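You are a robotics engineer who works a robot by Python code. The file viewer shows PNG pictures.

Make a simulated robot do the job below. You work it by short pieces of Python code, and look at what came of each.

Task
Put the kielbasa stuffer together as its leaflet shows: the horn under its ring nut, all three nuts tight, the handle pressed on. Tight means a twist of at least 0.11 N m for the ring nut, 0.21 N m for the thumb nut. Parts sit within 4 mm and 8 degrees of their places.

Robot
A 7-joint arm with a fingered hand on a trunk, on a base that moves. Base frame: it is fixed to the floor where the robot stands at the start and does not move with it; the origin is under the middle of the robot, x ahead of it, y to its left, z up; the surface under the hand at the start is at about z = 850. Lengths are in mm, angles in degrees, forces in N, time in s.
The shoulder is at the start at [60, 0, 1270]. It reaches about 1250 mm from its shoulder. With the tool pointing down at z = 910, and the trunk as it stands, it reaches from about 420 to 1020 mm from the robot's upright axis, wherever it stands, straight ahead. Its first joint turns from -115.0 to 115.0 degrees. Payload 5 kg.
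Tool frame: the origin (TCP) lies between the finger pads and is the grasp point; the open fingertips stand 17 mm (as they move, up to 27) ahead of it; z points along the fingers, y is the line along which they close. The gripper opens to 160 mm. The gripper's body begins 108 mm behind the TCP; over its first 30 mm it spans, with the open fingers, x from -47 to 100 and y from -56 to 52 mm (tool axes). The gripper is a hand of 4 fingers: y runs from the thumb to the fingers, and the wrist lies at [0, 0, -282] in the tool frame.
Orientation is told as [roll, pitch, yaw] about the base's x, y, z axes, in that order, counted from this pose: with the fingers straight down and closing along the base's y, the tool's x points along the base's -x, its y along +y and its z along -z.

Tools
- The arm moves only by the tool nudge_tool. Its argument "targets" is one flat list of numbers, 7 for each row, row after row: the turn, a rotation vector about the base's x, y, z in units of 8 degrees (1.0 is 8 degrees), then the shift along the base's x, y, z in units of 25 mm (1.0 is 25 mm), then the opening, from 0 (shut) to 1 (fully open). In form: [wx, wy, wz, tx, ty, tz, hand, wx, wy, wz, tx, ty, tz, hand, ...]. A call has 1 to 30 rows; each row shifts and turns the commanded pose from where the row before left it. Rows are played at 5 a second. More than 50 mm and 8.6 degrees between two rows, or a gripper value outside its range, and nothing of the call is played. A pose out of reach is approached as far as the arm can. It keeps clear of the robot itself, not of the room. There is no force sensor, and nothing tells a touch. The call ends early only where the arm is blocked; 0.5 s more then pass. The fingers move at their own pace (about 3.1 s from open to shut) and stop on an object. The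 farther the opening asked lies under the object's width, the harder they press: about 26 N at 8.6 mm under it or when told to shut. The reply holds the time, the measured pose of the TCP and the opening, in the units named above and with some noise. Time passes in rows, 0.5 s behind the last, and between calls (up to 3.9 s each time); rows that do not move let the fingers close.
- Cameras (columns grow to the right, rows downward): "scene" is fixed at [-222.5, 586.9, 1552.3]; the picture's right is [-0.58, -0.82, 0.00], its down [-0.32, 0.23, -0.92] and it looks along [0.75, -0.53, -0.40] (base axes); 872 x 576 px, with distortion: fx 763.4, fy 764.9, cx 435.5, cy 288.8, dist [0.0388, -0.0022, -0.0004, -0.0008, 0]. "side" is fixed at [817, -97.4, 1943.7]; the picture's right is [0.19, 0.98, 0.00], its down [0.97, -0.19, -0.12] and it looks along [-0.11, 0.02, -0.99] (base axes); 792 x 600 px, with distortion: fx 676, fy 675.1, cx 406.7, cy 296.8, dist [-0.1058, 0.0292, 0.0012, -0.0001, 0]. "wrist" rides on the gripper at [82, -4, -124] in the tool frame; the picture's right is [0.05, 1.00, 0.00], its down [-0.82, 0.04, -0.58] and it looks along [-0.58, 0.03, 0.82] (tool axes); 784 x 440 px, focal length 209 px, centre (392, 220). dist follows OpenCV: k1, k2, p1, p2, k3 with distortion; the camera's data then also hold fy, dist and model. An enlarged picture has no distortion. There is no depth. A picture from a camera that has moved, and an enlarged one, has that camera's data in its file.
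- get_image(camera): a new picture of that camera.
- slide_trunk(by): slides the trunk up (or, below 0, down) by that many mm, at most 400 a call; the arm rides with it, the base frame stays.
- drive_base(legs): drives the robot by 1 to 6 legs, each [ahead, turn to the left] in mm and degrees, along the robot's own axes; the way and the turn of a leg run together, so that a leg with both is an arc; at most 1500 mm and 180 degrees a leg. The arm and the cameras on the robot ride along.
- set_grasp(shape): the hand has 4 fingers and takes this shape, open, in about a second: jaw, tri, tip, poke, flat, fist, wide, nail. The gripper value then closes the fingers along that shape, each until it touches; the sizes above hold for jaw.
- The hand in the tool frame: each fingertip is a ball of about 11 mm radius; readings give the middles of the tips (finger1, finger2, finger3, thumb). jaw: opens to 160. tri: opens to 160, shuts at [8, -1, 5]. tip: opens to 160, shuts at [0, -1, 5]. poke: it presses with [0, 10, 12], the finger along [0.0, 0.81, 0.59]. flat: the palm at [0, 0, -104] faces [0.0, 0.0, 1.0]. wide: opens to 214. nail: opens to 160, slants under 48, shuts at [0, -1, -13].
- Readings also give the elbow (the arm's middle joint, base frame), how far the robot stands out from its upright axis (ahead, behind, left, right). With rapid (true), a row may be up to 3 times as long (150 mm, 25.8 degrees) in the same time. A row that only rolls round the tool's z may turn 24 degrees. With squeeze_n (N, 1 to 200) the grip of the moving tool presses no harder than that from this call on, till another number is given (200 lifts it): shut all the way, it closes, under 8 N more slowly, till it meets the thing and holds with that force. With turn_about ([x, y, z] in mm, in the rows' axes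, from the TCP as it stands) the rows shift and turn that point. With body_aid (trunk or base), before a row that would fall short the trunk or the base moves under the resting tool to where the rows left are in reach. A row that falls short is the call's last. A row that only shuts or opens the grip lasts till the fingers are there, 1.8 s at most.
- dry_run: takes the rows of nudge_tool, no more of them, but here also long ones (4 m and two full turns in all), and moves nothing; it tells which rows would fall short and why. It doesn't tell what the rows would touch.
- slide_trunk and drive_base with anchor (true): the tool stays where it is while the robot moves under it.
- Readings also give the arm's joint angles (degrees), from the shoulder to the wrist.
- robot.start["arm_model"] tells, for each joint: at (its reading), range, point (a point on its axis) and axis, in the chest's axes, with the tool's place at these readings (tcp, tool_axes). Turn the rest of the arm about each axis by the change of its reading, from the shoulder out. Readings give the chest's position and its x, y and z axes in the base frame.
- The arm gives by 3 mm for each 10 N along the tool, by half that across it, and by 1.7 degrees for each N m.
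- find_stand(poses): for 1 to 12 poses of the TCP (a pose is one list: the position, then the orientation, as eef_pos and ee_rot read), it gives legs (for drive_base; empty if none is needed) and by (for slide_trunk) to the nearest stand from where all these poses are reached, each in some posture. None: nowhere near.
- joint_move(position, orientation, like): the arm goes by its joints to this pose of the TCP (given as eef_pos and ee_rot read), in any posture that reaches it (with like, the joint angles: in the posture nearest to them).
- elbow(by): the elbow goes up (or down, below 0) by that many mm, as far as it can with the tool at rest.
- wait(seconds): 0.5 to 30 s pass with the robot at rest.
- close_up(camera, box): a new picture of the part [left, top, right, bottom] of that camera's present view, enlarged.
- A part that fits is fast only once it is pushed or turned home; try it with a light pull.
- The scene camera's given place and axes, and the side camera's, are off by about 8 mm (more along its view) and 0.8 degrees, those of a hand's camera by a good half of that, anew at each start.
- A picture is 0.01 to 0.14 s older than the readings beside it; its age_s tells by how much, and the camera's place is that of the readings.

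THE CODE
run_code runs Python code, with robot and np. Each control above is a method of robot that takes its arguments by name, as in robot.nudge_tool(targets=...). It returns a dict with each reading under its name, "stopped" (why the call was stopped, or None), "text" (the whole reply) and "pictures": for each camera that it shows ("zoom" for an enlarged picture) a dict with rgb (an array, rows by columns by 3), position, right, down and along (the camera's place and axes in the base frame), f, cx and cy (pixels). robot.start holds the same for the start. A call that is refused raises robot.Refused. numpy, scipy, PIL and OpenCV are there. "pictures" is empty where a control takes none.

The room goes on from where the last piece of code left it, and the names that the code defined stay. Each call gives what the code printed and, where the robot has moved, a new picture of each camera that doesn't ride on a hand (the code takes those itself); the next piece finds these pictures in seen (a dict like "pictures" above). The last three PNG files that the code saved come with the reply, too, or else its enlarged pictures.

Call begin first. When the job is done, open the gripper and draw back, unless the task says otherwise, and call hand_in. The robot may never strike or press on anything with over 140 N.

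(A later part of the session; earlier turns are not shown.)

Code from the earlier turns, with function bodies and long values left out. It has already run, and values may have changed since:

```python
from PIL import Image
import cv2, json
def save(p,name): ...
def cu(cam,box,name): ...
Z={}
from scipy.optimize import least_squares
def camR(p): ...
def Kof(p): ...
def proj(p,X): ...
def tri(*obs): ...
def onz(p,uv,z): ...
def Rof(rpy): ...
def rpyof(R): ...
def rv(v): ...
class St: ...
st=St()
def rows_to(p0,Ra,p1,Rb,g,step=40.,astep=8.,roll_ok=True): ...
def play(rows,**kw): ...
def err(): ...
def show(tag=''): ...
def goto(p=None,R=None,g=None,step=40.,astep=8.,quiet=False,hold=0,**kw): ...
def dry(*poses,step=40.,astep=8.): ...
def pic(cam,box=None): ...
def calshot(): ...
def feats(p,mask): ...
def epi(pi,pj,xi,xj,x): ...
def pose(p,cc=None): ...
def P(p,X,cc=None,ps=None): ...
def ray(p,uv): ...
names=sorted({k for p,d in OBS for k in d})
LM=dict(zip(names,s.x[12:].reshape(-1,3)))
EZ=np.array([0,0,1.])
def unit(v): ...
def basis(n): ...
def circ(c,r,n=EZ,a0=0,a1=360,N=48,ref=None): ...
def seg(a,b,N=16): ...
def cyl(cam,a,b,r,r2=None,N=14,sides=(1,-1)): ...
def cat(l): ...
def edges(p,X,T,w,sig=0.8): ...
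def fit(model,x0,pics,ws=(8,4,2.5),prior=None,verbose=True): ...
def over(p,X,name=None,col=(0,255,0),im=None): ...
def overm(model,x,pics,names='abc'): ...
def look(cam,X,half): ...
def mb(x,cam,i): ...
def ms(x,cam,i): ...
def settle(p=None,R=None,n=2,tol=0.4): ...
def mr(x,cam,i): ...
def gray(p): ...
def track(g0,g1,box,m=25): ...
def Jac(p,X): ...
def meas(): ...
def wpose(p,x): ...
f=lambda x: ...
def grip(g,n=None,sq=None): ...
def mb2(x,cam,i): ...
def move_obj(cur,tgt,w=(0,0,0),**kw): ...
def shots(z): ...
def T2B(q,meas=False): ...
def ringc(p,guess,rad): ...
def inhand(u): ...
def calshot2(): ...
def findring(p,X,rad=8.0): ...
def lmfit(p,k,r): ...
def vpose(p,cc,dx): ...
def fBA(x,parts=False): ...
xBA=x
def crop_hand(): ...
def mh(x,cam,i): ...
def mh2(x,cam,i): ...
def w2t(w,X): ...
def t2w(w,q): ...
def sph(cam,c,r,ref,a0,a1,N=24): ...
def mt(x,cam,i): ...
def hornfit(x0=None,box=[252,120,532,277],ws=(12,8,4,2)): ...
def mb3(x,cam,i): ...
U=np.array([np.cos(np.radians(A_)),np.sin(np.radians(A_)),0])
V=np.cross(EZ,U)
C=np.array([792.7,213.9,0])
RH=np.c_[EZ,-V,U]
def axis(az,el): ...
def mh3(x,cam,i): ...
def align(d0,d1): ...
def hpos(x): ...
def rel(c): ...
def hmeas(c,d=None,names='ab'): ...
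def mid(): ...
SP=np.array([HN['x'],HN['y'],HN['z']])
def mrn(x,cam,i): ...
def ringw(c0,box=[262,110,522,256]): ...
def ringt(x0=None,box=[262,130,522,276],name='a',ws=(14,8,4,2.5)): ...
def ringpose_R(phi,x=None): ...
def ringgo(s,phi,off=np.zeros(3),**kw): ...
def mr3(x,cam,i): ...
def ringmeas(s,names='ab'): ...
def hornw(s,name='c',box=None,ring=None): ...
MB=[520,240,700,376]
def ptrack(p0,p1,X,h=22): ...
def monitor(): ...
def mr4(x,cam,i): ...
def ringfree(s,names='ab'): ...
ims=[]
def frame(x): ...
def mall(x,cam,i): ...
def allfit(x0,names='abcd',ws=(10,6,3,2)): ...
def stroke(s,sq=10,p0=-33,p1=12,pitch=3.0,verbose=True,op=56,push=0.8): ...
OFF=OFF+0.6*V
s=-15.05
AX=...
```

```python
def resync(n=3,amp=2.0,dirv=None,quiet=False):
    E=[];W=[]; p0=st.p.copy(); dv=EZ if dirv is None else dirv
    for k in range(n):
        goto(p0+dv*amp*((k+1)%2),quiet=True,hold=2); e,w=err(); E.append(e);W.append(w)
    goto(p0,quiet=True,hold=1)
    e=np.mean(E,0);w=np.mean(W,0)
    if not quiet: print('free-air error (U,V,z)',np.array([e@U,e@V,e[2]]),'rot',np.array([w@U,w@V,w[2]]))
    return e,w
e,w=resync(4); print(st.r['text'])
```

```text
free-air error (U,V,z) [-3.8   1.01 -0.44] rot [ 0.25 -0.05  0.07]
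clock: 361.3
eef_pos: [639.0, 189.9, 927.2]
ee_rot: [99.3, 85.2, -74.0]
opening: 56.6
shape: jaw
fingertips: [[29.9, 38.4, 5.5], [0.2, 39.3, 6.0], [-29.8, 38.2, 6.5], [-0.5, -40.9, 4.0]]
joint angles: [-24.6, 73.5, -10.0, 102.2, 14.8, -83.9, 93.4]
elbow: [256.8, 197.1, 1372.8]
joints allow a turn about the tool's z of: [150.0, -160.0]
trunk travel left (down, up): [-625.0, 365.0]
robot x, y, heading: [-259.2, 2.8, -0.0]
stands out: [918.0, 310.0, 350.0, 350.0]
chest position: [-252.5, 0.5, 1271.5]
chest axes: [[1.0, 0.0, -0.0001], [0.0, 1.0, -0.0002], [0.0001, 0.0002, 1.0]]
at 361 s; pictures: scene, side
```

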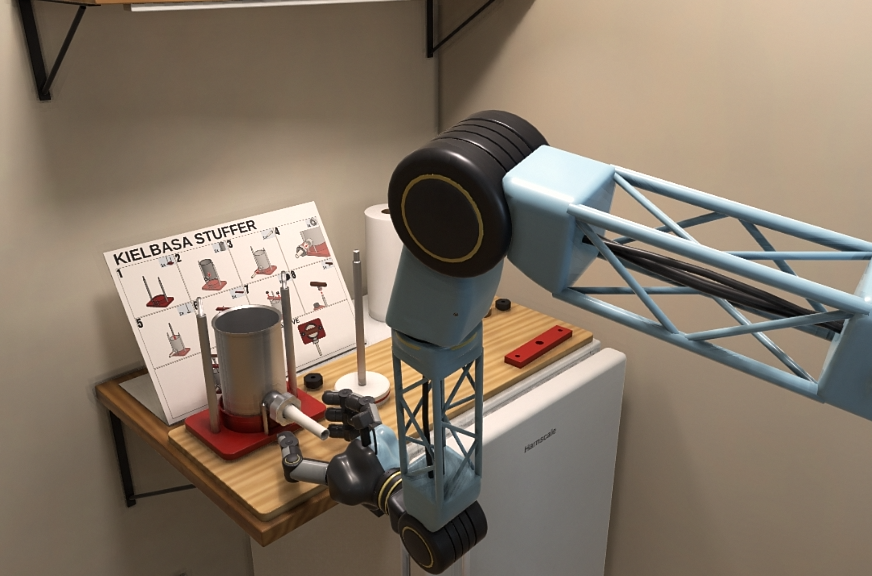

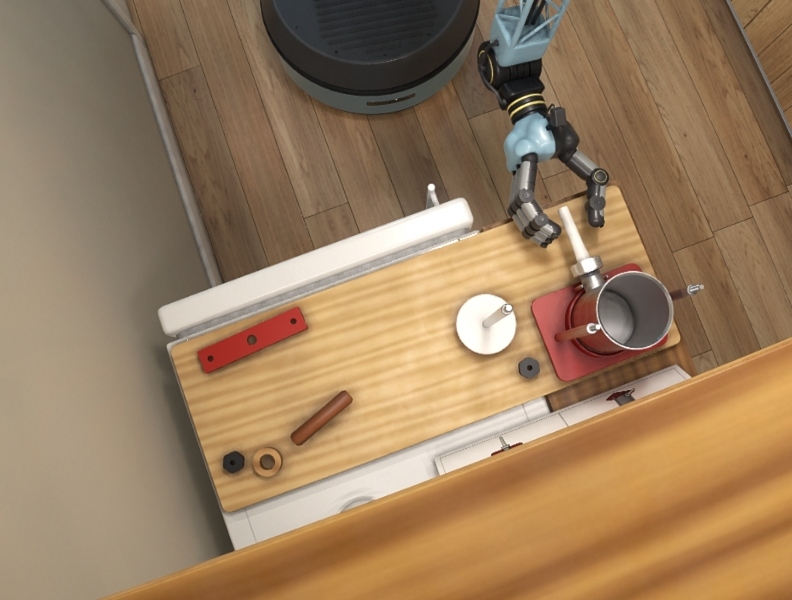

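```python
EREF=0.5*U+1.7*V
def sync(ref=np.zeros(3),n=3,**kw):
    e,w=resync(n,**kw); st.p=st.p+e-ref; st.R=rv(w)@st.R
st.p=st.p+e-EREF; st.R=rv(w)@st.R
for rep in range(2):
    sw=rel(frame(AX)[3])[0]+AX['s']
    ringgo(sw-12,-20,OFF,step=10,quiet=True)
    for k in range(4):
        stroke(sw); sw+=0.375+0.3
    ringgo(-70,-5,OFF,step=10,hold=3,quiet=True); sync(EREF)
    x0=dict(AX); x0['s']+=1.5; AX=allfit(x0)
```

```text
s -14.1 open 34.4/28.2 twist 0.30 tipx [ 29.6  -0.8 -30.3   0.7] tipy [  8.1  34.   12.5 -33.6] err [-0.98  0.84  2.71]
s -13.4 open 38.4/30.7 twist 0.20 tipx [ 29.7   0.1 -30.1  -0.5] tipy [  8.2  33.6  13.9 -33.1] err [-0.65  2.1   1.21]
s -12.8 open 35.1/28.5 twist -0.20 tipx [ 30.2   0.4 -30.7   0.2] tipy [  9.6  32.6  12.7 -32.9] err [-1.31  0.27  1.21]
s -12.1 open 32.9/28.8 twist 0.10 tipx [ 30.2  -0.3 -30.2   0. ] tipy [ 12.6  32.7   9.2 -33.2] err [-0.91  1.32  0.21]
free-air error (U,V,z) [-0.33 -0.03  0.17] rot [-0.08  0.21 -0.11]
{'x': 790.24, 'y': 214.17, 'z': 902.88, 'tx': 0.09, 'ty': 0.54, 'a': 9.89, 's': -10.31} med res 0.35 n 252
barrel centre off (U,V) [-2.39  0.65] mouth rel [-2.48 -1.06 -0.43]
s -12.8 open 34.3/28.8 twist 0.49 tipx [ 29.4   0.5 -29.7   0. ] tipy [  8.7  35.2  15.  -30.6] err [-0.25  1.73  1.01]
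s -12.1 open 31.9/28.2 twist 0.50 tipx [ 29.4   0.4 -29.3  -0.8] tipy [ 12.6  33.8  11.8 -31.9] err [-0.71  1.8  -0.09]
s -11.4 open 35.7/29.9 twist 0.49 tipx [ 29.9   0.1 -31.2   0. ] tipy [  8.2  33.6  15.5 -30.9] err [-2.48  2.58  2.41]
s -10.8 open 33.9/29.6 twist 0.40 tipx [ 30.3   0.4 -29.6   0.5] tipy [ 13.5  34.   12.8 -30.8] err [-1.1   2.15  0.81]
free-air error (U,V,z) [-1.28  2.31 -0.83] rot [ 0.34  0.04 -0.3 ]
{'x': 790.82, 'y': 214.49, 'z': 902.85, 'tx': 0.03, 'ty': 0.52, 'a': 9.88, 's': -8.86} med res 0.37 n 250
barrel centre off (U,V) [-1.77  0.88] mouth rel [-1.86 -0.8  -0.47]
at 433 s; pictures: scene, side, a.png
```

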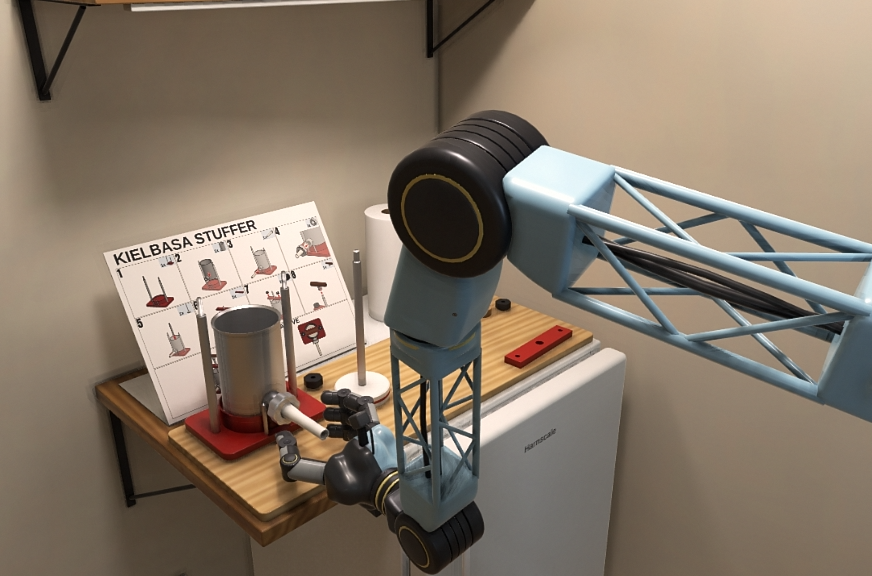

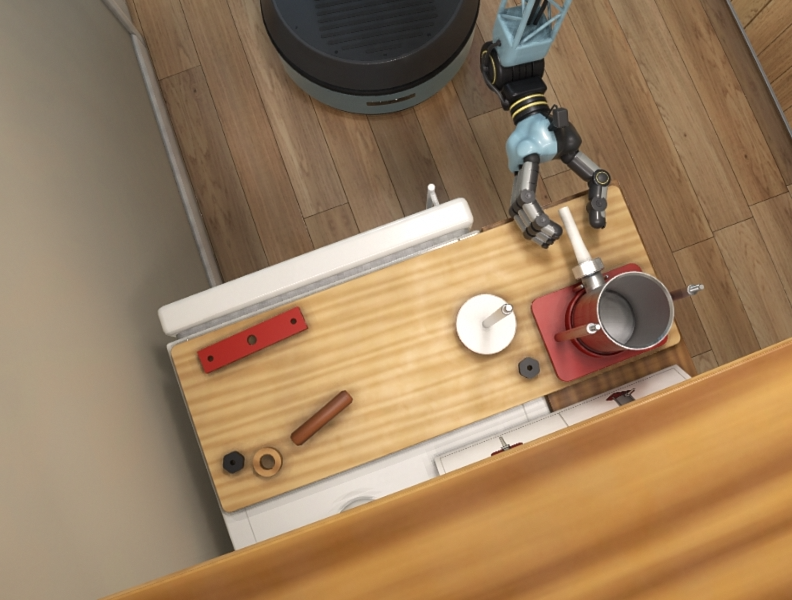

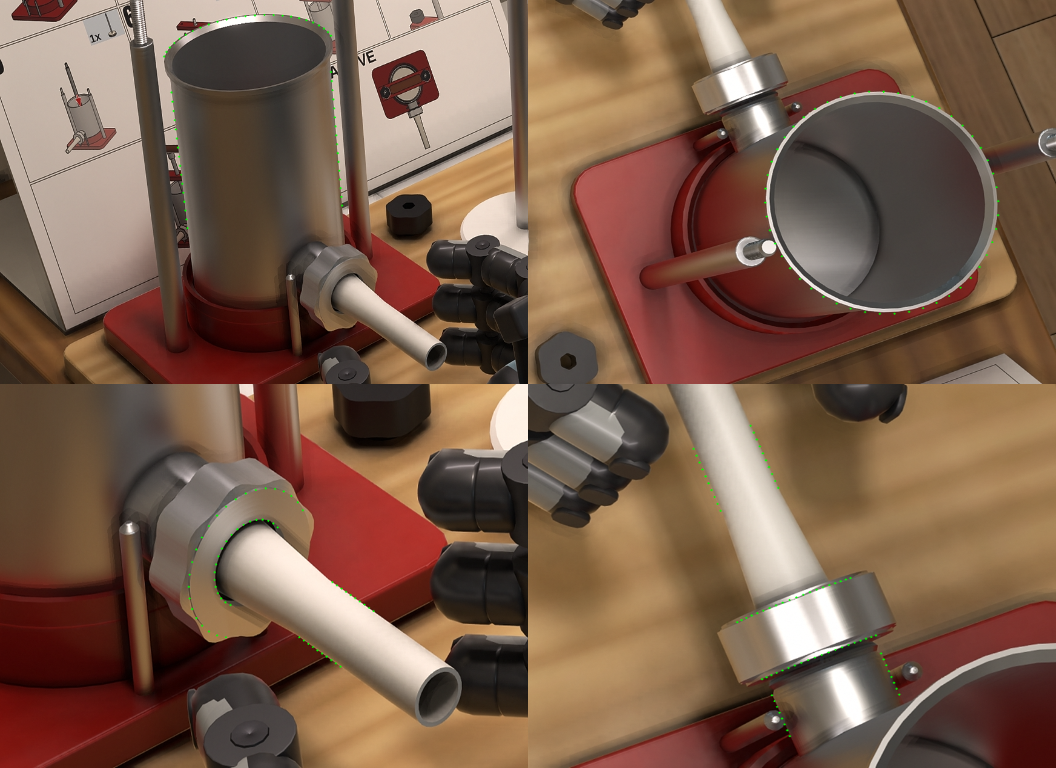

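```python
RIM=[None]
def rim():
    m=pic('side',MB)
    c0=RIM[0] if RIM[0] is not None else frame(AX)[0]+frame(AX)[1]*148
    x=fit(lambda x,cam,i: circ([x['x'],x['y'],1051],53.0,N=60),dict(x=c0[0],y=c0[1]),[m],ws=(14,7,3),verbose=False)
    c=np.array([x['x'],x['y'],1051]); RIM[0]=c; e=c-C; return np.array([e@U,e@V])
def cstroke(s,sq=10,p0=-33,p1=12,dphi=7.5,lim=2.5,op=56,push=0.6):
    sc=s+1.5
    ringgo(sc,p0,OFF,step=8,astep=8,quiet=True,hold=1); rf=rim()
    play([[0,0,0,0,0,0,0]]*3,squeeze_n=sq); r0=rim(); log=[]; hit=False
    for ph in np.arange(p0+dphi,p1+0.1,dphi):
        f=(ph-p0)/45
        ringgo(sc+(0.375+push)*f,ph,OFF,astep=4,quiet=True,hold=1); r1=rim(); log.append(round(r1[1]-r0[1],1))
        if r1[1]-r0[1]<-lim: hit=True; break
    print('s %.1f free'%s,rf,'gripped',r0,'lean',log,'twist %.2f'%(err()[1]@U),'HIT at %.0f'%ph if hit else '')
    if not hit: play([[0,0,0,0,0,0,op/160]]*2)
    return hit,ph,sc+(0.375+push)*f
sw=rel(frame(AX)[3])[0]+AX['s']
ringgo(sw-12,-20,OFF,step=10,quiet=True)
for k in range(4):
    hit,ph,sc=cstroke(sw); sw+=0.375+0.2
    if hit: break
save(pic('wrist',[292,150,492,262]),'a.png'); save(look('side',SP-10*U,55),'b.png')
```

```text
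s -10.7 free [-1.09  0.45] gripped [-1.1   0.44] lean [np.float64(0.5), np.float64(0.5), np.float64(0.5), np.float64(0.6), np.float64(0.5), np.float64(0.5)] twist -0.41 
s -10.1 free [-0.96 -0.18] gripped [-0.99 -0.16] lean [np.float64(0.1), np.float64(0.1), np.float64(0.1), np.float64(0.2), np.float64(0.1), np.float64(0.1)] twist -0.43 
s -9.6 free [-1.52 -0.1 ] gripped [-1.52 -0.1 ] lean [np.float64(0.3), np.float64(0.1), np.float64(0.2), np.float64(0.2), np.float64(0.3), np.float64(0.3)] twist -0.22 
s -9.0 free [-1.58  0.18] gripped [-1.6   0.19] lean [np.float64(0.0), np.float64(0.1), np.float64(0.1), np.float64(-0.0), np.float64(0.2), np.float64(0.3)] twist -0.42
at 479 s; pictures: scene, side, a.png, b.png
```

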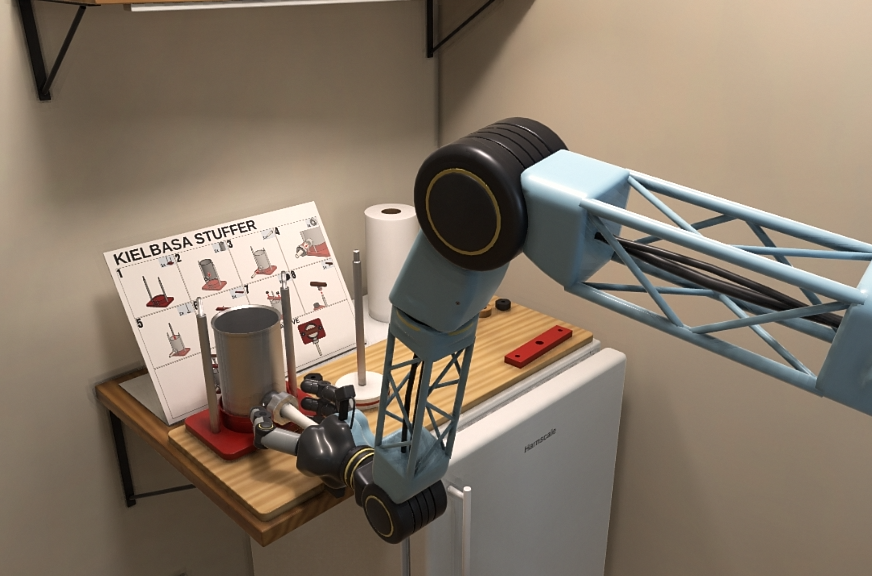

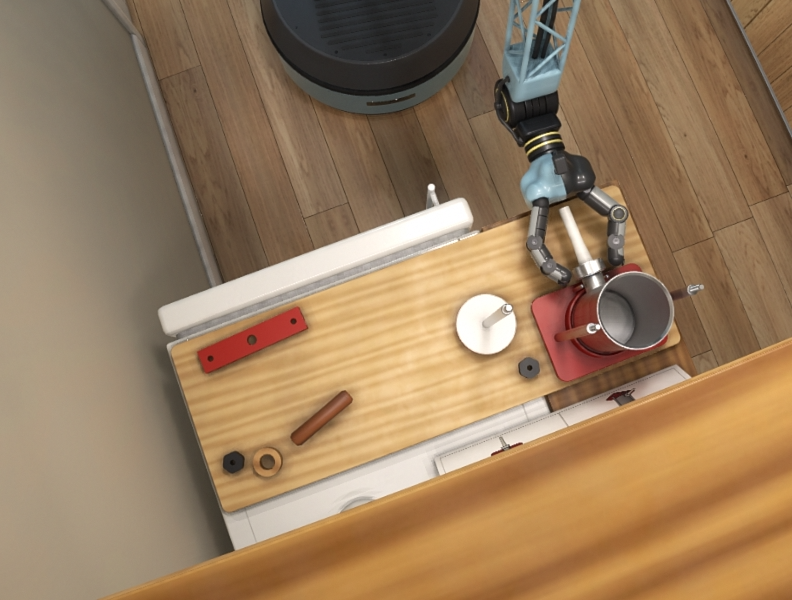

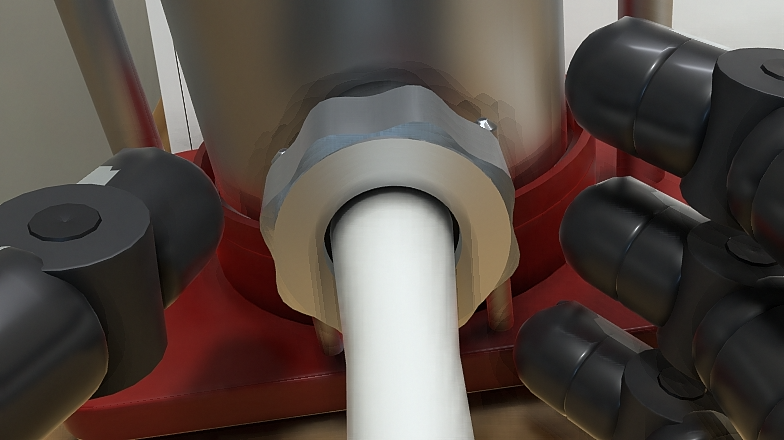

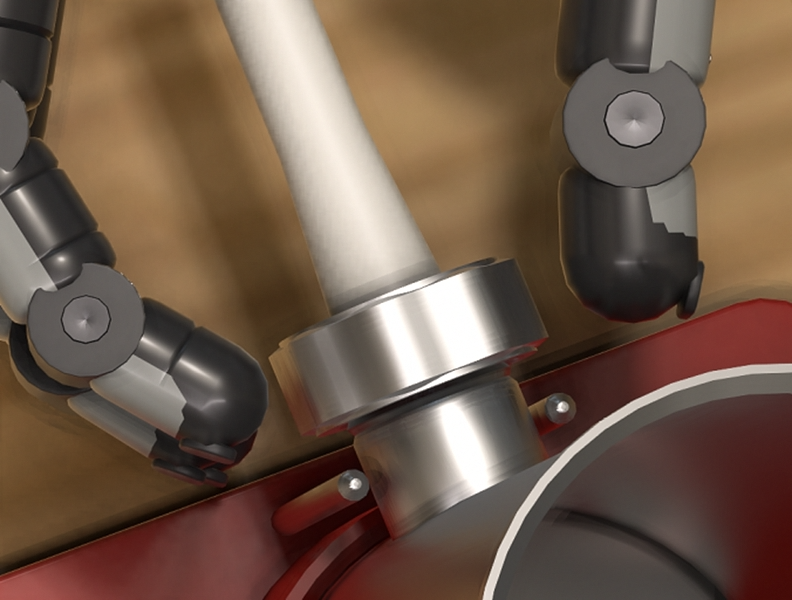

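```python
ringgo(-70,-5,OFF,step=10,hold=3,quiet=True); sync(EREF)
x0=dict(AX); x0['s']+=1.5; AX=allfit(x0)
sw=rel(frame(AX)[3])[0]+AX['s']
ringgo(sw-12,-20,OFF,step=10,quiet=True)
for k in range(3):
    hit,ph,sc=cstroke(sw,dphi=5); sw+=0.375+0.2
    if hit: break
save(pic('wrist',[292,150,492,262]),'b.png')
```

```text
free-air error (U,V,z) [-0.71  1.85  0.44] rot [-0.45 -0.14  0.24]
{'x': 790.71, 'y': 214.52, 'z': 902.89, 'tx': 0.04, 'ty': 0.53, 'a': 9.51, 's': -7.51} med res 0.35 n 252
barrel centre off (U,V) [-1.87  0.92] mouth rel [-1.97 -0.23 -0.42]
s -9.5 free [-1.22  0.49] gripped [-1.24  0.5 ] lean [np.float64(0.3), np.float64(0.2), np.float64(0.2), np.float64(0.2), np.float64(0.2), np.float64(-0.1), np.float64(-0.1), np.float64(-0.1), np.float64(-0.1)] twist -0.01 
s -8.9 free [-1.59  0.39] gripped [-1.59  0.4 ] lean [np.float64(0.0), np.float64(-0.2), np.float64(-1.4), np.float64(-1.4), np.float64(-0.7), np.float64(-0.9), np.float64(-4.5)] twist -0.46 HIT at 2
at 508 s; pictures: scene, side, a.png, b.png
```

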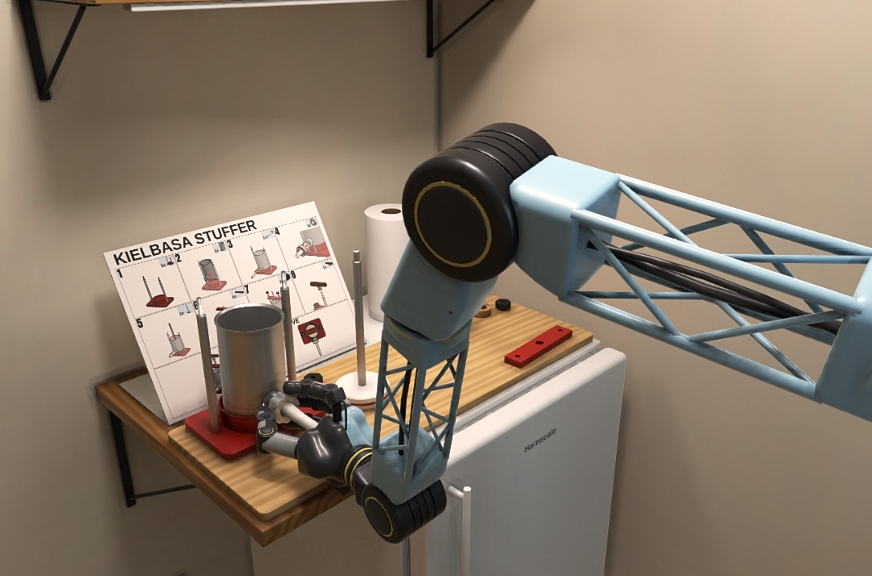

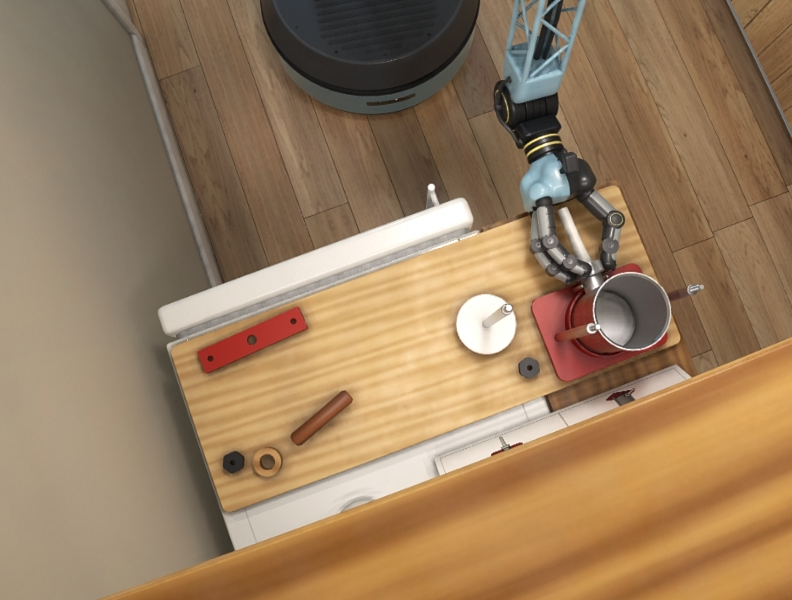

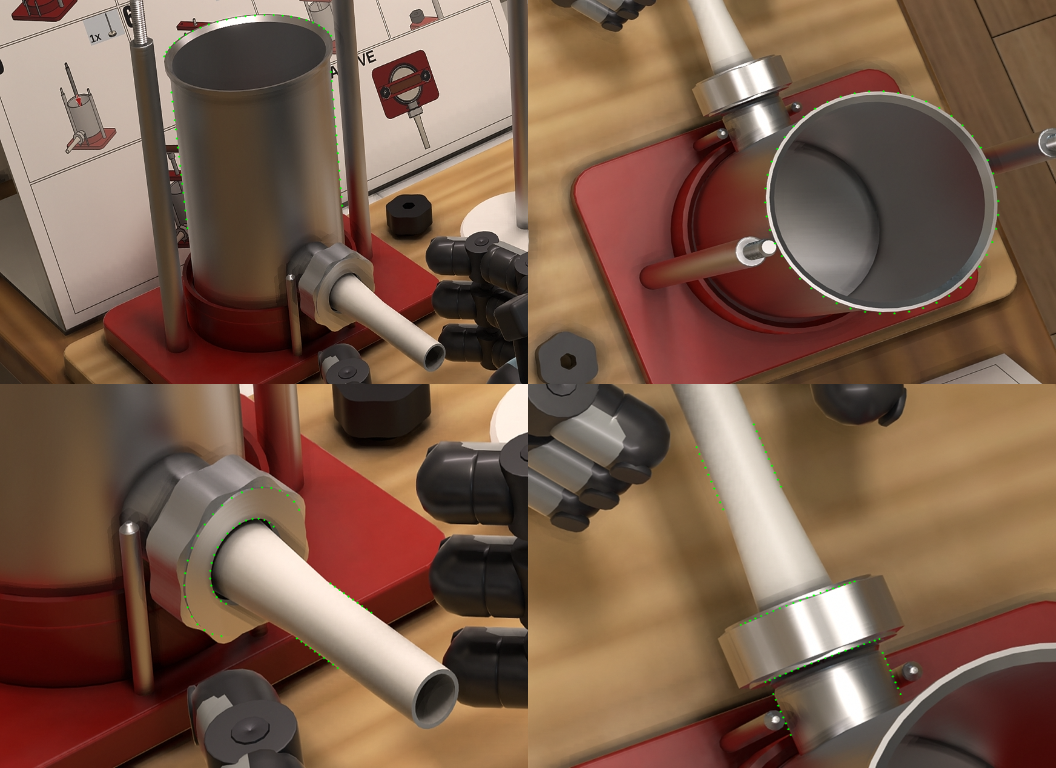

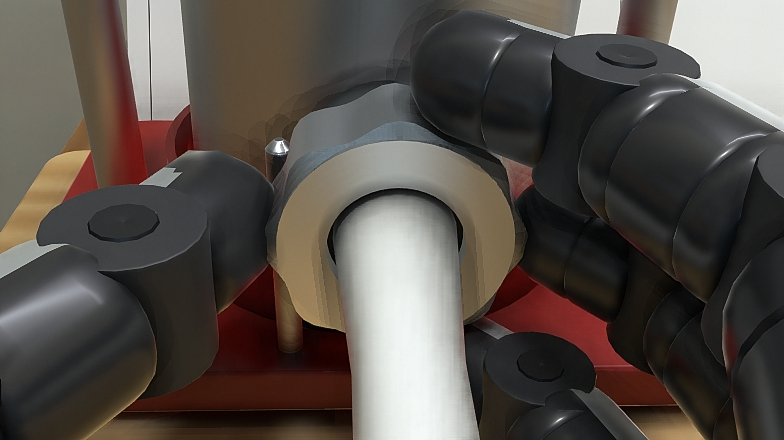

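```python
def lobes(name=None):
    w=pic('wrist',[292,150,492,262])
    if name: save(w,name)
    return w
def rep(tag):
    e,w=err(); print(tag,'rim',rim(),'twist %.2f'%(w@U),'err',np.array([e@U,e@V,e[2]]),'J7',st.r['joint angles'][6],'tips',np.array(st.r['fingertips'])[:,:2].ravel())
rep('now')
play([[0,0,0,0,0,0,0]]*3,squeeze_n=16); rep('sq16')
ringgo(sc,2,OFF-1.0*EZ,quiet=True,hold=2); rep('down')
for ph in (4,6,8):
    ringgo(sc,ph,OFF-1.0*EZ,quiet=True,hold=2); rep('phi %d'%ph)
    if RIM[0]@V-C@V<-7: break
lobes('a.png'); save(look('scene',C+EZ*950-30*U,100),'b.png')
```

```text
now rim [-1.6  -4.16] twist -0.46 err [ 3.12 -0.48 -0.13] J7 96.4 tips [ 29.1  12.    0.2  31.9 -29.6  10.4  -0.4 -33.1]
sq16 rim [-1.12 -2.09] twist -0.34 err [ 3.07 -0.17 -0.23] J7 96.6 tips [ 29.1  12.   -0.6  33.5 -29.7   6.7   0.2 -31. ]
down rim [-1.28 -1.48] twist -0.37 err [2.46 0.43 1.57] J7 96.6 tips [ 29.1  12.   -0.6  33.5 -29.7   6.7   0.2 -31. ]
phi 4 rim [-2.48 -2.66] twist -0.57 err [2.26 0.47 1.35] J7 97.8 tips [ 29.1  12.   -0.6  33.5 -29.7   6.7   0.1 -31.6]
phi 6 rim [-3.76 -4.87] twist -0.55 err [2.42 0.85 1.54] J7 99.2 tips [ 29.8  11.7  -0.6  33.5 -29.7   6.7   0.1 -31.6]
phi 8 rim [-4.74 -6.22] twist -0.62 err [2.11 0.8  1.93] J7 100.5 tips [ 30.3  10.3  -0.6  33.5 -29.7   6.7   0.1 -31.6]
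at 512 s; pictures: scene, side, a.png, b.png
```

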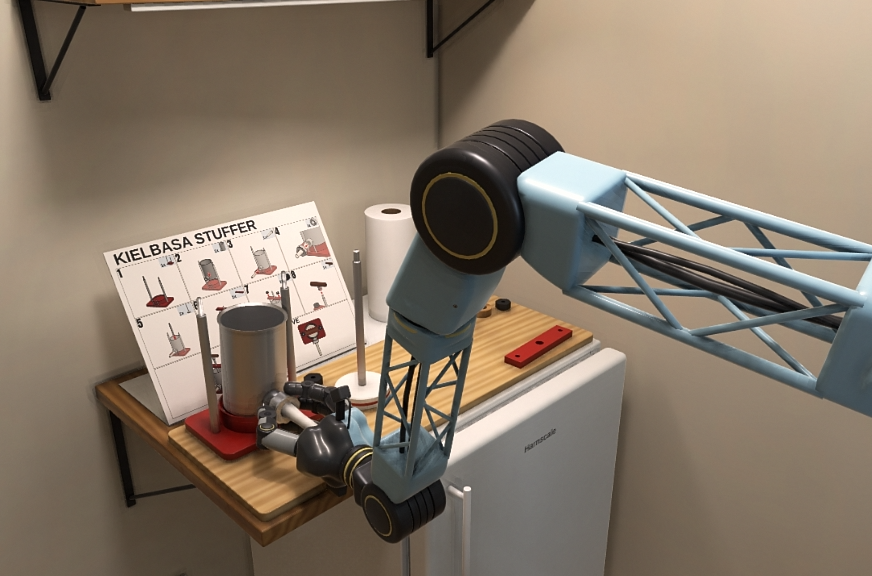

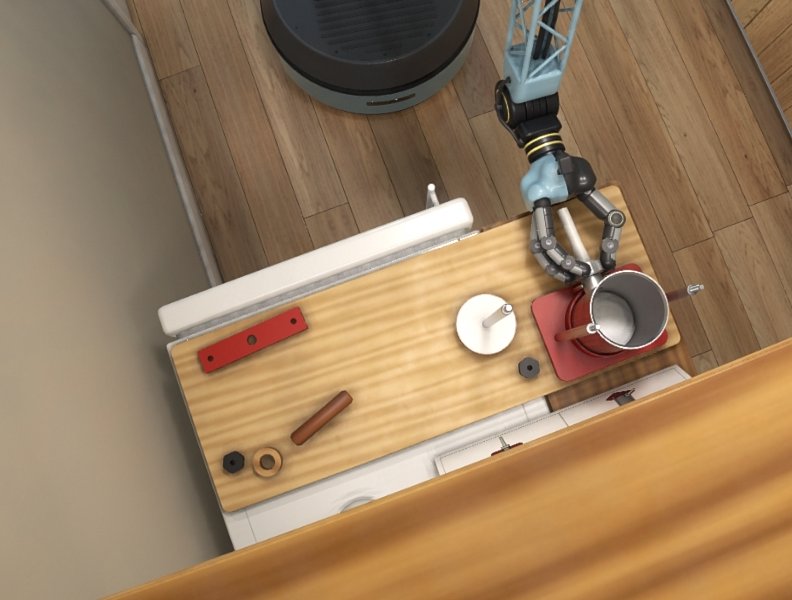

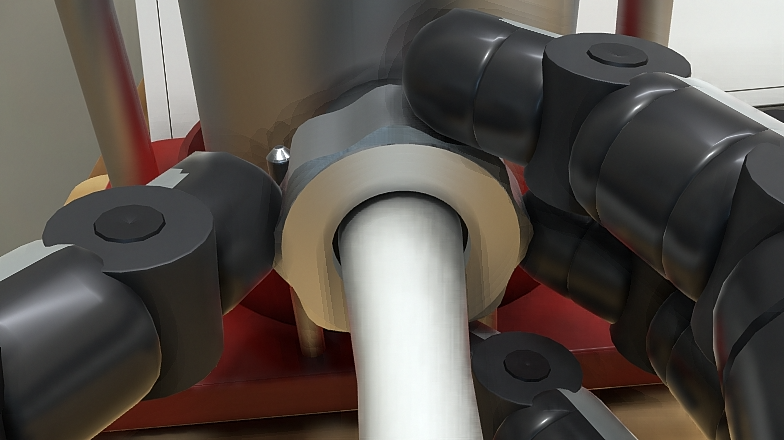

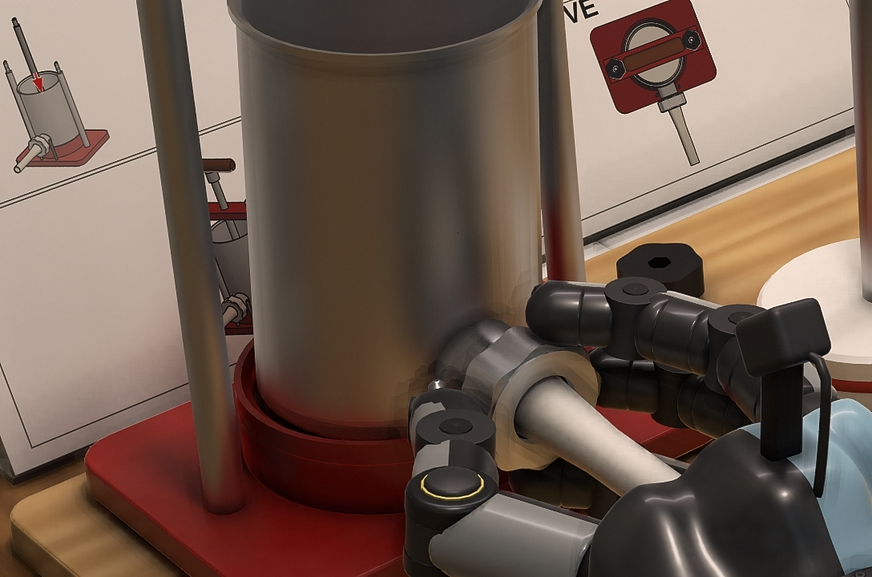

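```python
ringgo(sc,6,OFF-1.0*EZ,quiet=True,hold=2); rep('back 2')
for sq in (8,4,2):
    play([[0,0,0,0,0,0,0]]*3,squeeze_n=sq); rep('sq %d'%sq)
play([[0,0,0,0,0,0,56/160]]*3); rep('open')
ringgo(sc,4,OFF-1.0*EZ,quiet=True,hold=2); ringgo(sc,8,OFF-1.0*EZ,quiet=True,hold=2); rep('free, phi 8')
ringgo(-70,-5,OFF,step=10,hold=3,quiet=True); sync(EREF)
x0=dict(AX); x0['s']=-7; AX=allfit(x0); monitor();
```

```text
back 2 rim [-3.07 -3.6 ] twist -0.32 err [1.91 0.83 0.54] J7 99.3 tips [ 30.3  10.3  -0.6  33.5 -29.7   6.7   0.1 -31.6]
sq 8 rim [-1.91 -1.62] twist -0.11 err [2.28 1.28 0.64] J7 99.3 tips [ 30.3  10.3  -0.3  33.4 -29.6   8.   -0.2 -32.3]
sq 4 rim [-0.63 -0.5 ] twist 0.09 err [2.19 1.29 0.54] J7 99.4 tips [ 29.9  12.   -0.3  33.4 -29.2   8.1  -0.2 -32.3]
sq 2 rim [-0.56 -0.47] twist 0.09 err [2.22 0.88 0.54] J7 99.5 tips [ 29.9  12.   -0.3  33.4 -29.2   8.1  -0.4 -33.7]
open rim [-0.5 -0.5] twist 0.09 err [3.21 0.73 0.14] J7 99.5 tips [ 30.1  38.5  -0.1  42.  -30.2  38.2  -0.1 -41.4]
free, phi 8 rim [-0.5 -0.5] twist -0.01 err [ 2.04 -0.3   0.63] J7 100.8 tips [ 30.1  38.5  -1.   38.9 -30.2  38.2  -0.1 -41.4]
free-air error (U,V,z) [ 3.51  0.58 -0.93] rot [-0.04 -0.17  0.17]
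{'x': 791.87, 'y': 212.88, 'z': 902.85, 'tx': -0.34, 'ty': 0.42, 'a': 9.54, 's': -6.95} med res 0.44 n 213
barrel centre off (U,V) [-0.98 -0.88] mouth rel [-1.1  -1.9  -0.52]
   moved (U,V): post [-0.04 -0.17] barrel rim [-1.79] plate corner [ 0.01 -0.01]
at 524 s; pictures: scene, side, a.png
```

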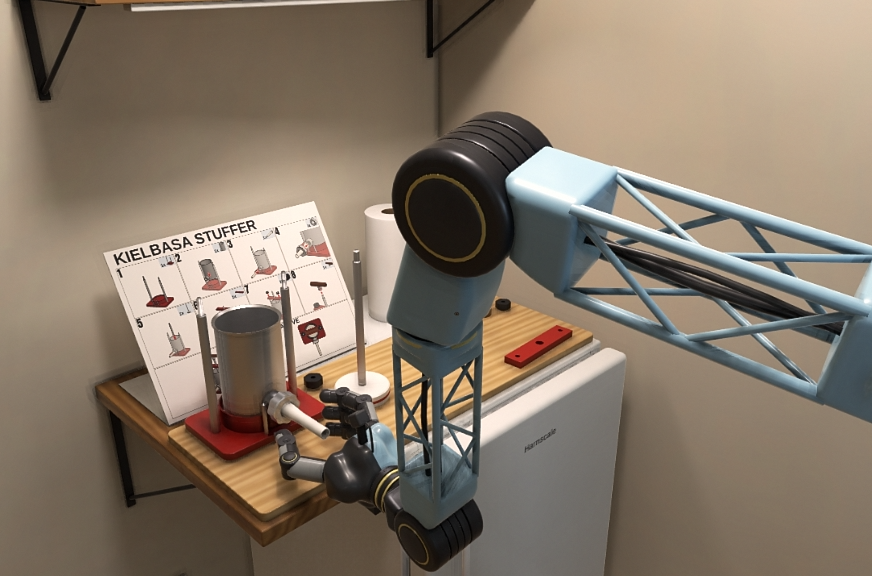

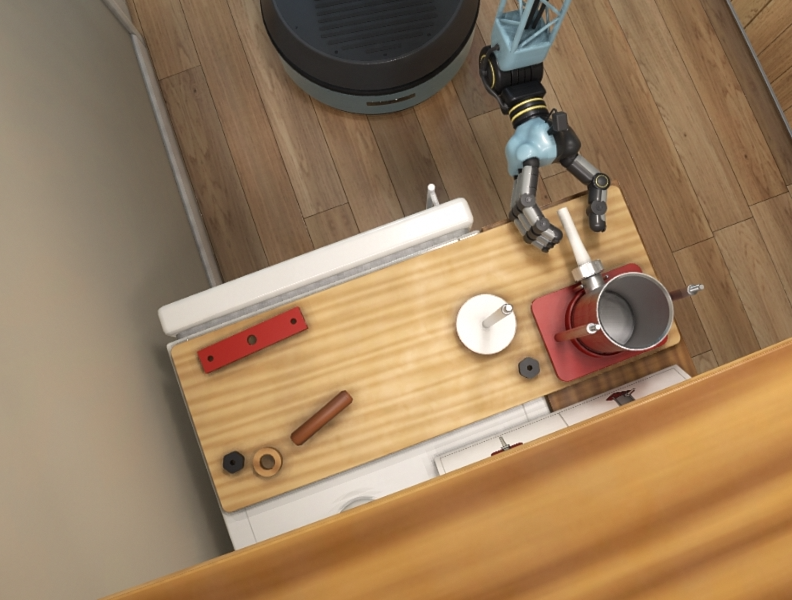

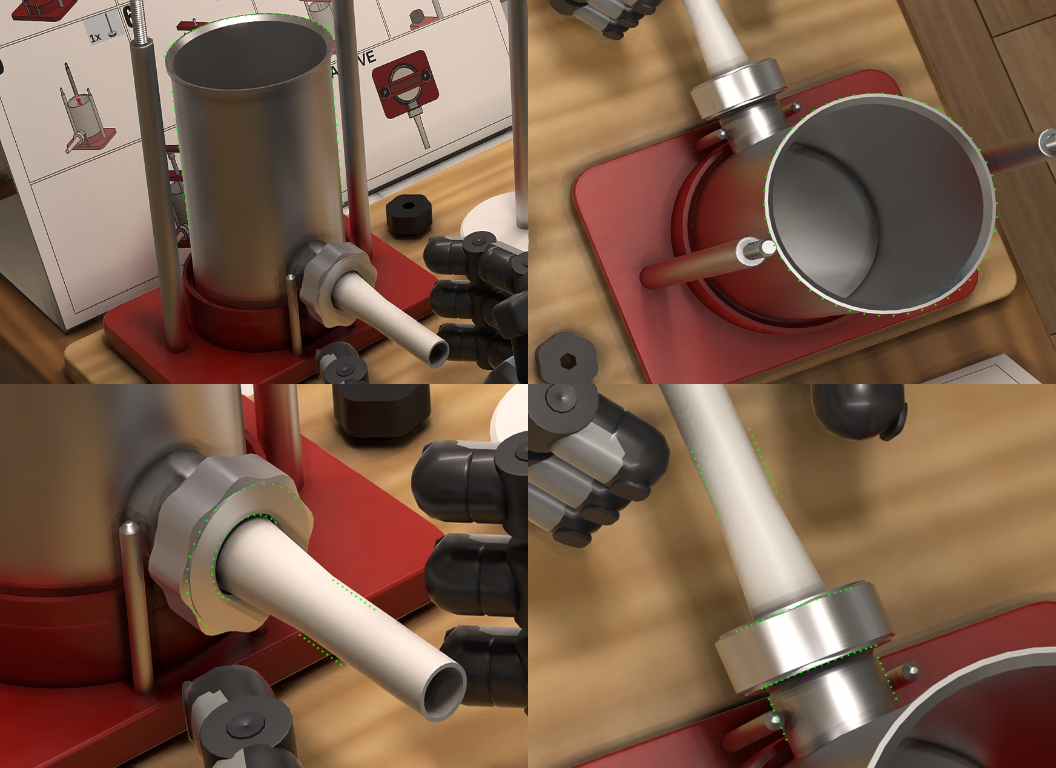

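```python
ringgo(-140,0,OFF,step=15,quiet=True)
goto(st.p+[0,0,140],RH,step=25,quiet=True); sync()
pc=np.array([762,34.7,0])
a=look('scene',pc+EZ*890,55); b=look('side',pc+EZ*950,75); a2=look('scene',pc+EZ*1090,60)
def mp(x,cam,i):
    c=np.array([x['x'],x['y'],0]); ct=np.array([x['xt'],x['yt'],0]); at=lambda z: c+(ct-c)*(z-885)/248+EZ*z; l=[]
    if i==0: l+=[circ(at(x['zt']),x['rt'],N=50),cyl(cam,at(895),at(935),x['r']),cyl(cam,at(871),at(881),x['R'],N=6),circ(at(x['zb']),x['R'],ref=cam-c,a0=-60,a1=60,N=20)]
    if i==1: l+=[circ(at(x['zt']),x['rt'],N=50),circ(at(x['z1']),x['r1'],N=20),cyl(cam,at(920),at(1090),x['r'])]
    if i==2: l+=[cyl(cam,at(1040),at(1110),x['r']),cyl(cam,at(1121),at(1130),x['rs'],N=8),circ(at(x['z1']),x['r1'],ref=cam-c,a0=130,a1=230,N=8)]
    return cat(l)
print(onz(a,P(a,pc+EZ*885)[0],885))
PS_=fit(mp,dict(x=760.8,y=35,xt=762,yt=34.7,zt=885,rt=44,r=6.8,R=46.5,zb=868.5,z1=1133,r1=3.8,rs=5),[a,b,a2],ws=(10,6,3,2)); overm(mp,PS_,[a,b,a2])
```

```text
free-air error (U,V,z) [-1.15  1.55 -0.39] rot [ 0.23  0.03 -0.15]
[762.   34.7 885. ]
{'x': 759.98, 'y': 35.91, 'xt': 761.95, 'yt': 35.17, 'zt': 881.1, 'rt': 47.31, 'r': 6.98, 'R': 45.88, 'zb': 865.61, 'z1': 1131.43, 'r1': 3.62, 'rs': 4.98} med res 0.27 n 191
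at 530 s; pictures: scene, side, a.png, b.png, c.png
```

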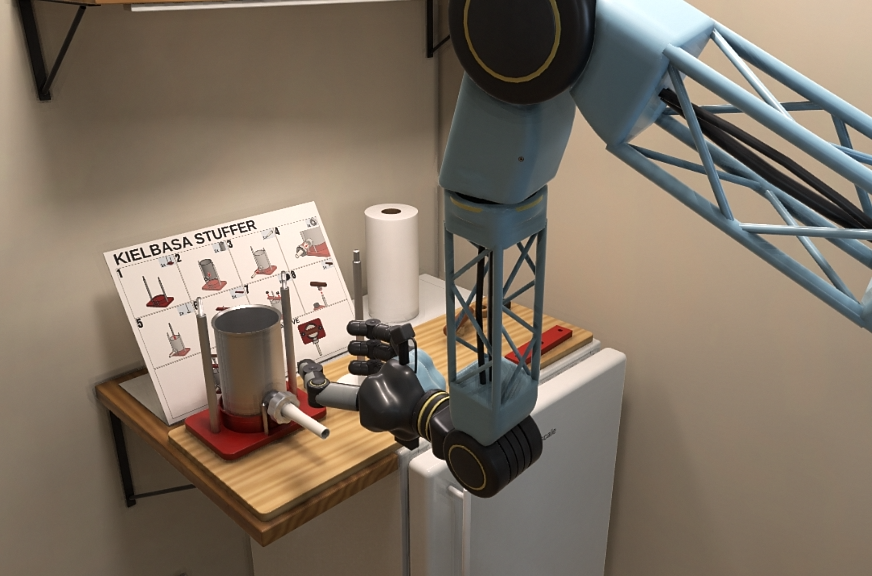

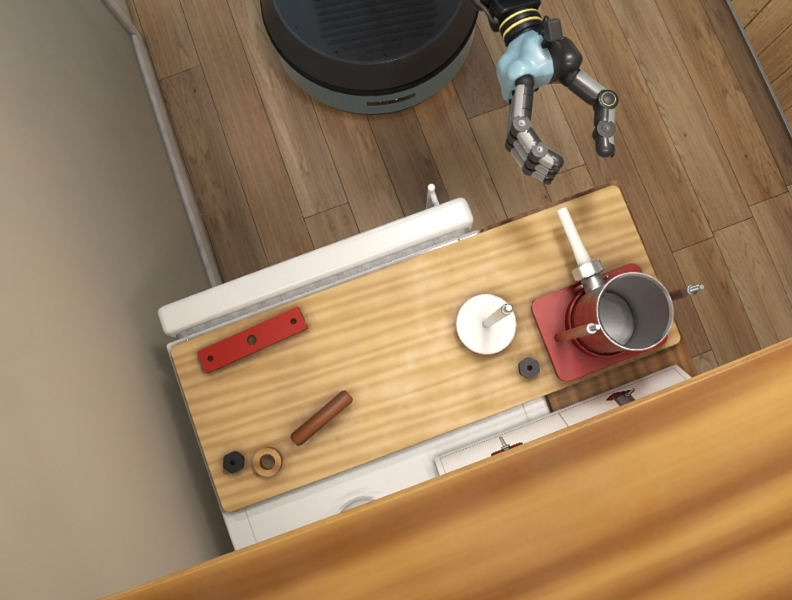

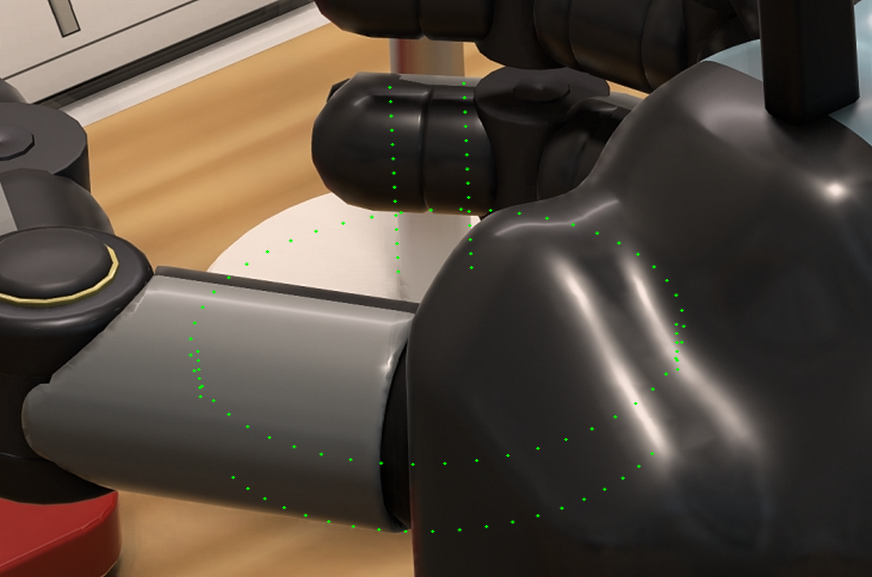

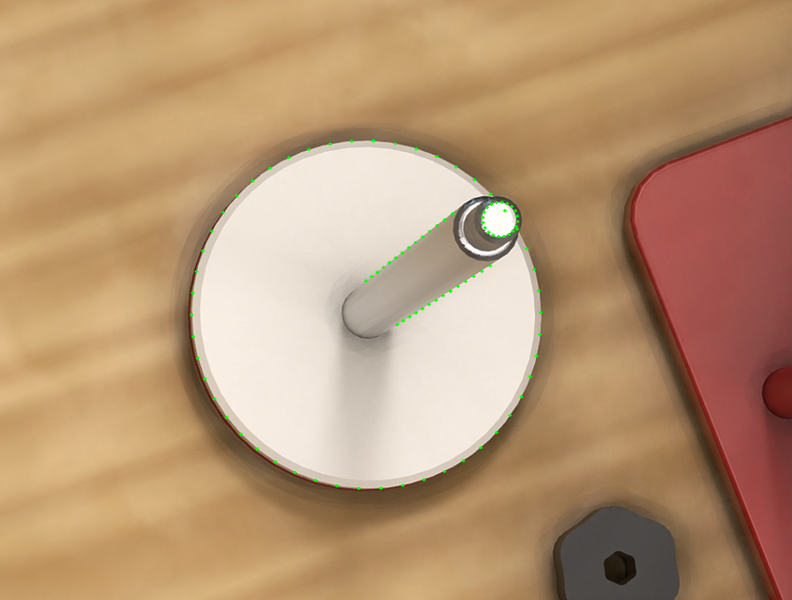

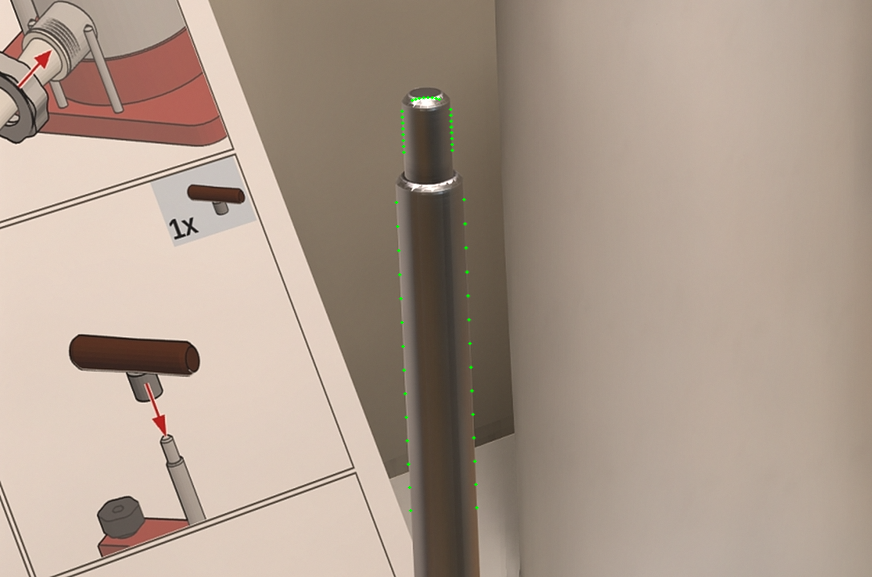

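```python
def cfit(p,c,r,ws=(10,6,3,2),**kw):
    m=lambda x,cam,i: circ([x['x'],x['y'],c[2]],x['r'],N=60,**kw)
    x=fit(m,dict(x=c[0],y=c[1],r=r),[p],ws=ws); return P(p,[x['x'],x['y'],c[2]])[0],m,x
u1,m1,x1=cfit(Z['c2'],[760.3,35.5,887],45.5); u2,m2,x2=cfit(b,[760.3,35.5,887],45.3,ws=(4,3,2))
print(tri((Z['c2'],u1),(b,u2)))
u3,m3,x3=cfit(Z['c2'],[792,214,909.6],57.1,ws=(6,3,2)); u4,m4,x4=cfit(Z['s1'],[792,214,909.6],57.1,ws=(6,3,2))
print(tri((Z['c2'],u3),(Z['s1'],u4)))
im=over(Z['c2'],m1(x1,0,0)[0]); over(Z['c2'],m3(x3,0,0)[0],'a.png',im=im)
n_=len(xBA)
def fBA2(y):
    x=y[:n_]; cc={'wrist':x[:6],'scene':x[6:12],'side':x[12:18]}; X=dict(zip(names,x[21:21+3*len(names)].reshape(-1,3)))
    Xa=np.r_[X['rod'][:2],y[n_]]; Xb=np.r_[(X['pL']+X['pR'])[:2]/2,y[n_+1]]
    o=[(P(p,Xw,cc)[0]-u)/0.3 for p,Xw,u in ((Z['c2'],Xa,u1),(b,Xa,u2),(Z['c2'],Xb,u3),(Z['s1'],Xb,u4))]
    h=[X['pL'][2]-X['pR'][2],X['bL'][2]-X['bR'][2],X['pin1'][2]-X['pin2'][2],X['nA'][2]-X['nB'][2]]
    return np.r_[fBA(x),np.concatenate(o),np.array(h)/0.1]
s2=least_squares(fBA2,np.r_[xBA,887,909.6],loss='soft_l1',max_nfev=20,x_scale='jac')
y=s2.x; print(y[:18].reshape(3,6),y[n_:],fBA2(y)[-12:]); print(fBA(y[:n_],True)[4]*1.5)
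for k,v in zip(names,y[21:21+3*len(names)].reshape(-1,3)): print(k,v,v-LM[k])
```

```text
{'x': 762.4, 'y': 34.23, 'r': 47.05} med res 0.24 n 60
{'x': 760.18, 'y': 35.54, 'r': 45.07} med res 0.03 n 62
(array([760.28,  35.38, 888.42]), [0.0, 0.0])
{'x': 792.49, 'y': 213.69, 'r': 56.72} med res 0.26 n 59
{'x': 791.86, 'y': 213.99, 'r': 57.03} med res 0.03 n 61
(array([791.88, 213.89, 909.97]), [0.0, 0.0])
[[  0.02   1.73  -3.05   0.21  -0.19   0.06]
 [  3.51  -2.18 -14.8    0.13  -0.17   0.05]
 [  0.44   8.42   5.1   -0.45   0.29  -0.13]] [888.3  909.71] [-0.14 -0.07 -0.1   0.34 -0.07 -0.28 -0.61  2.03 -0.05  0.07  0.02  0.09]
[-1.49 -1.93  0.87  6.74 -1.25 -0.07 -0.32 -0.95 -0.71  0.7  -0.14 -1.32  9.55  0.28 -1.03  9.18]
bC [ 713.2  -330.95  879.83] [ 0.17 -0.19  0.01]
bL [ 696.9  -260.95  879.91] [ 0.17 -0.17 -0.03]
bR [ 729.57 -400.93  879.9 ] [ 0.16 -0.21  0.05]
horn [ 905.17 -340.09  980.62] [ 0.03 -0.17  0.06]
nA [840.68  87.74 883.74] [ 0.31 -0.24 -0.29]
nB [ 894.6  -392.4   883.73] [ 0.1  -0.16  0.46]
pL [ 781.27  284.51 1108.41] [-0.83  0.08  0.17]
pR [ 803.49  142.54 1108.42] [-1.15  0.3   0.26]
pin1 [729.46 224.47 934.25] [ 0.26 -0.27 -0.19]
pin2 [735.77 183.27 934.25] [ 0.23 -0.25 -0.12]
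ring [ 701.1  -150.77  885.06] [ 0.21 -0.18 -0.05]
rod [ 760.57   35.13 1133.5 ] [-1.38  0.42  0.39]
at 530 s; pictures: a.png
```

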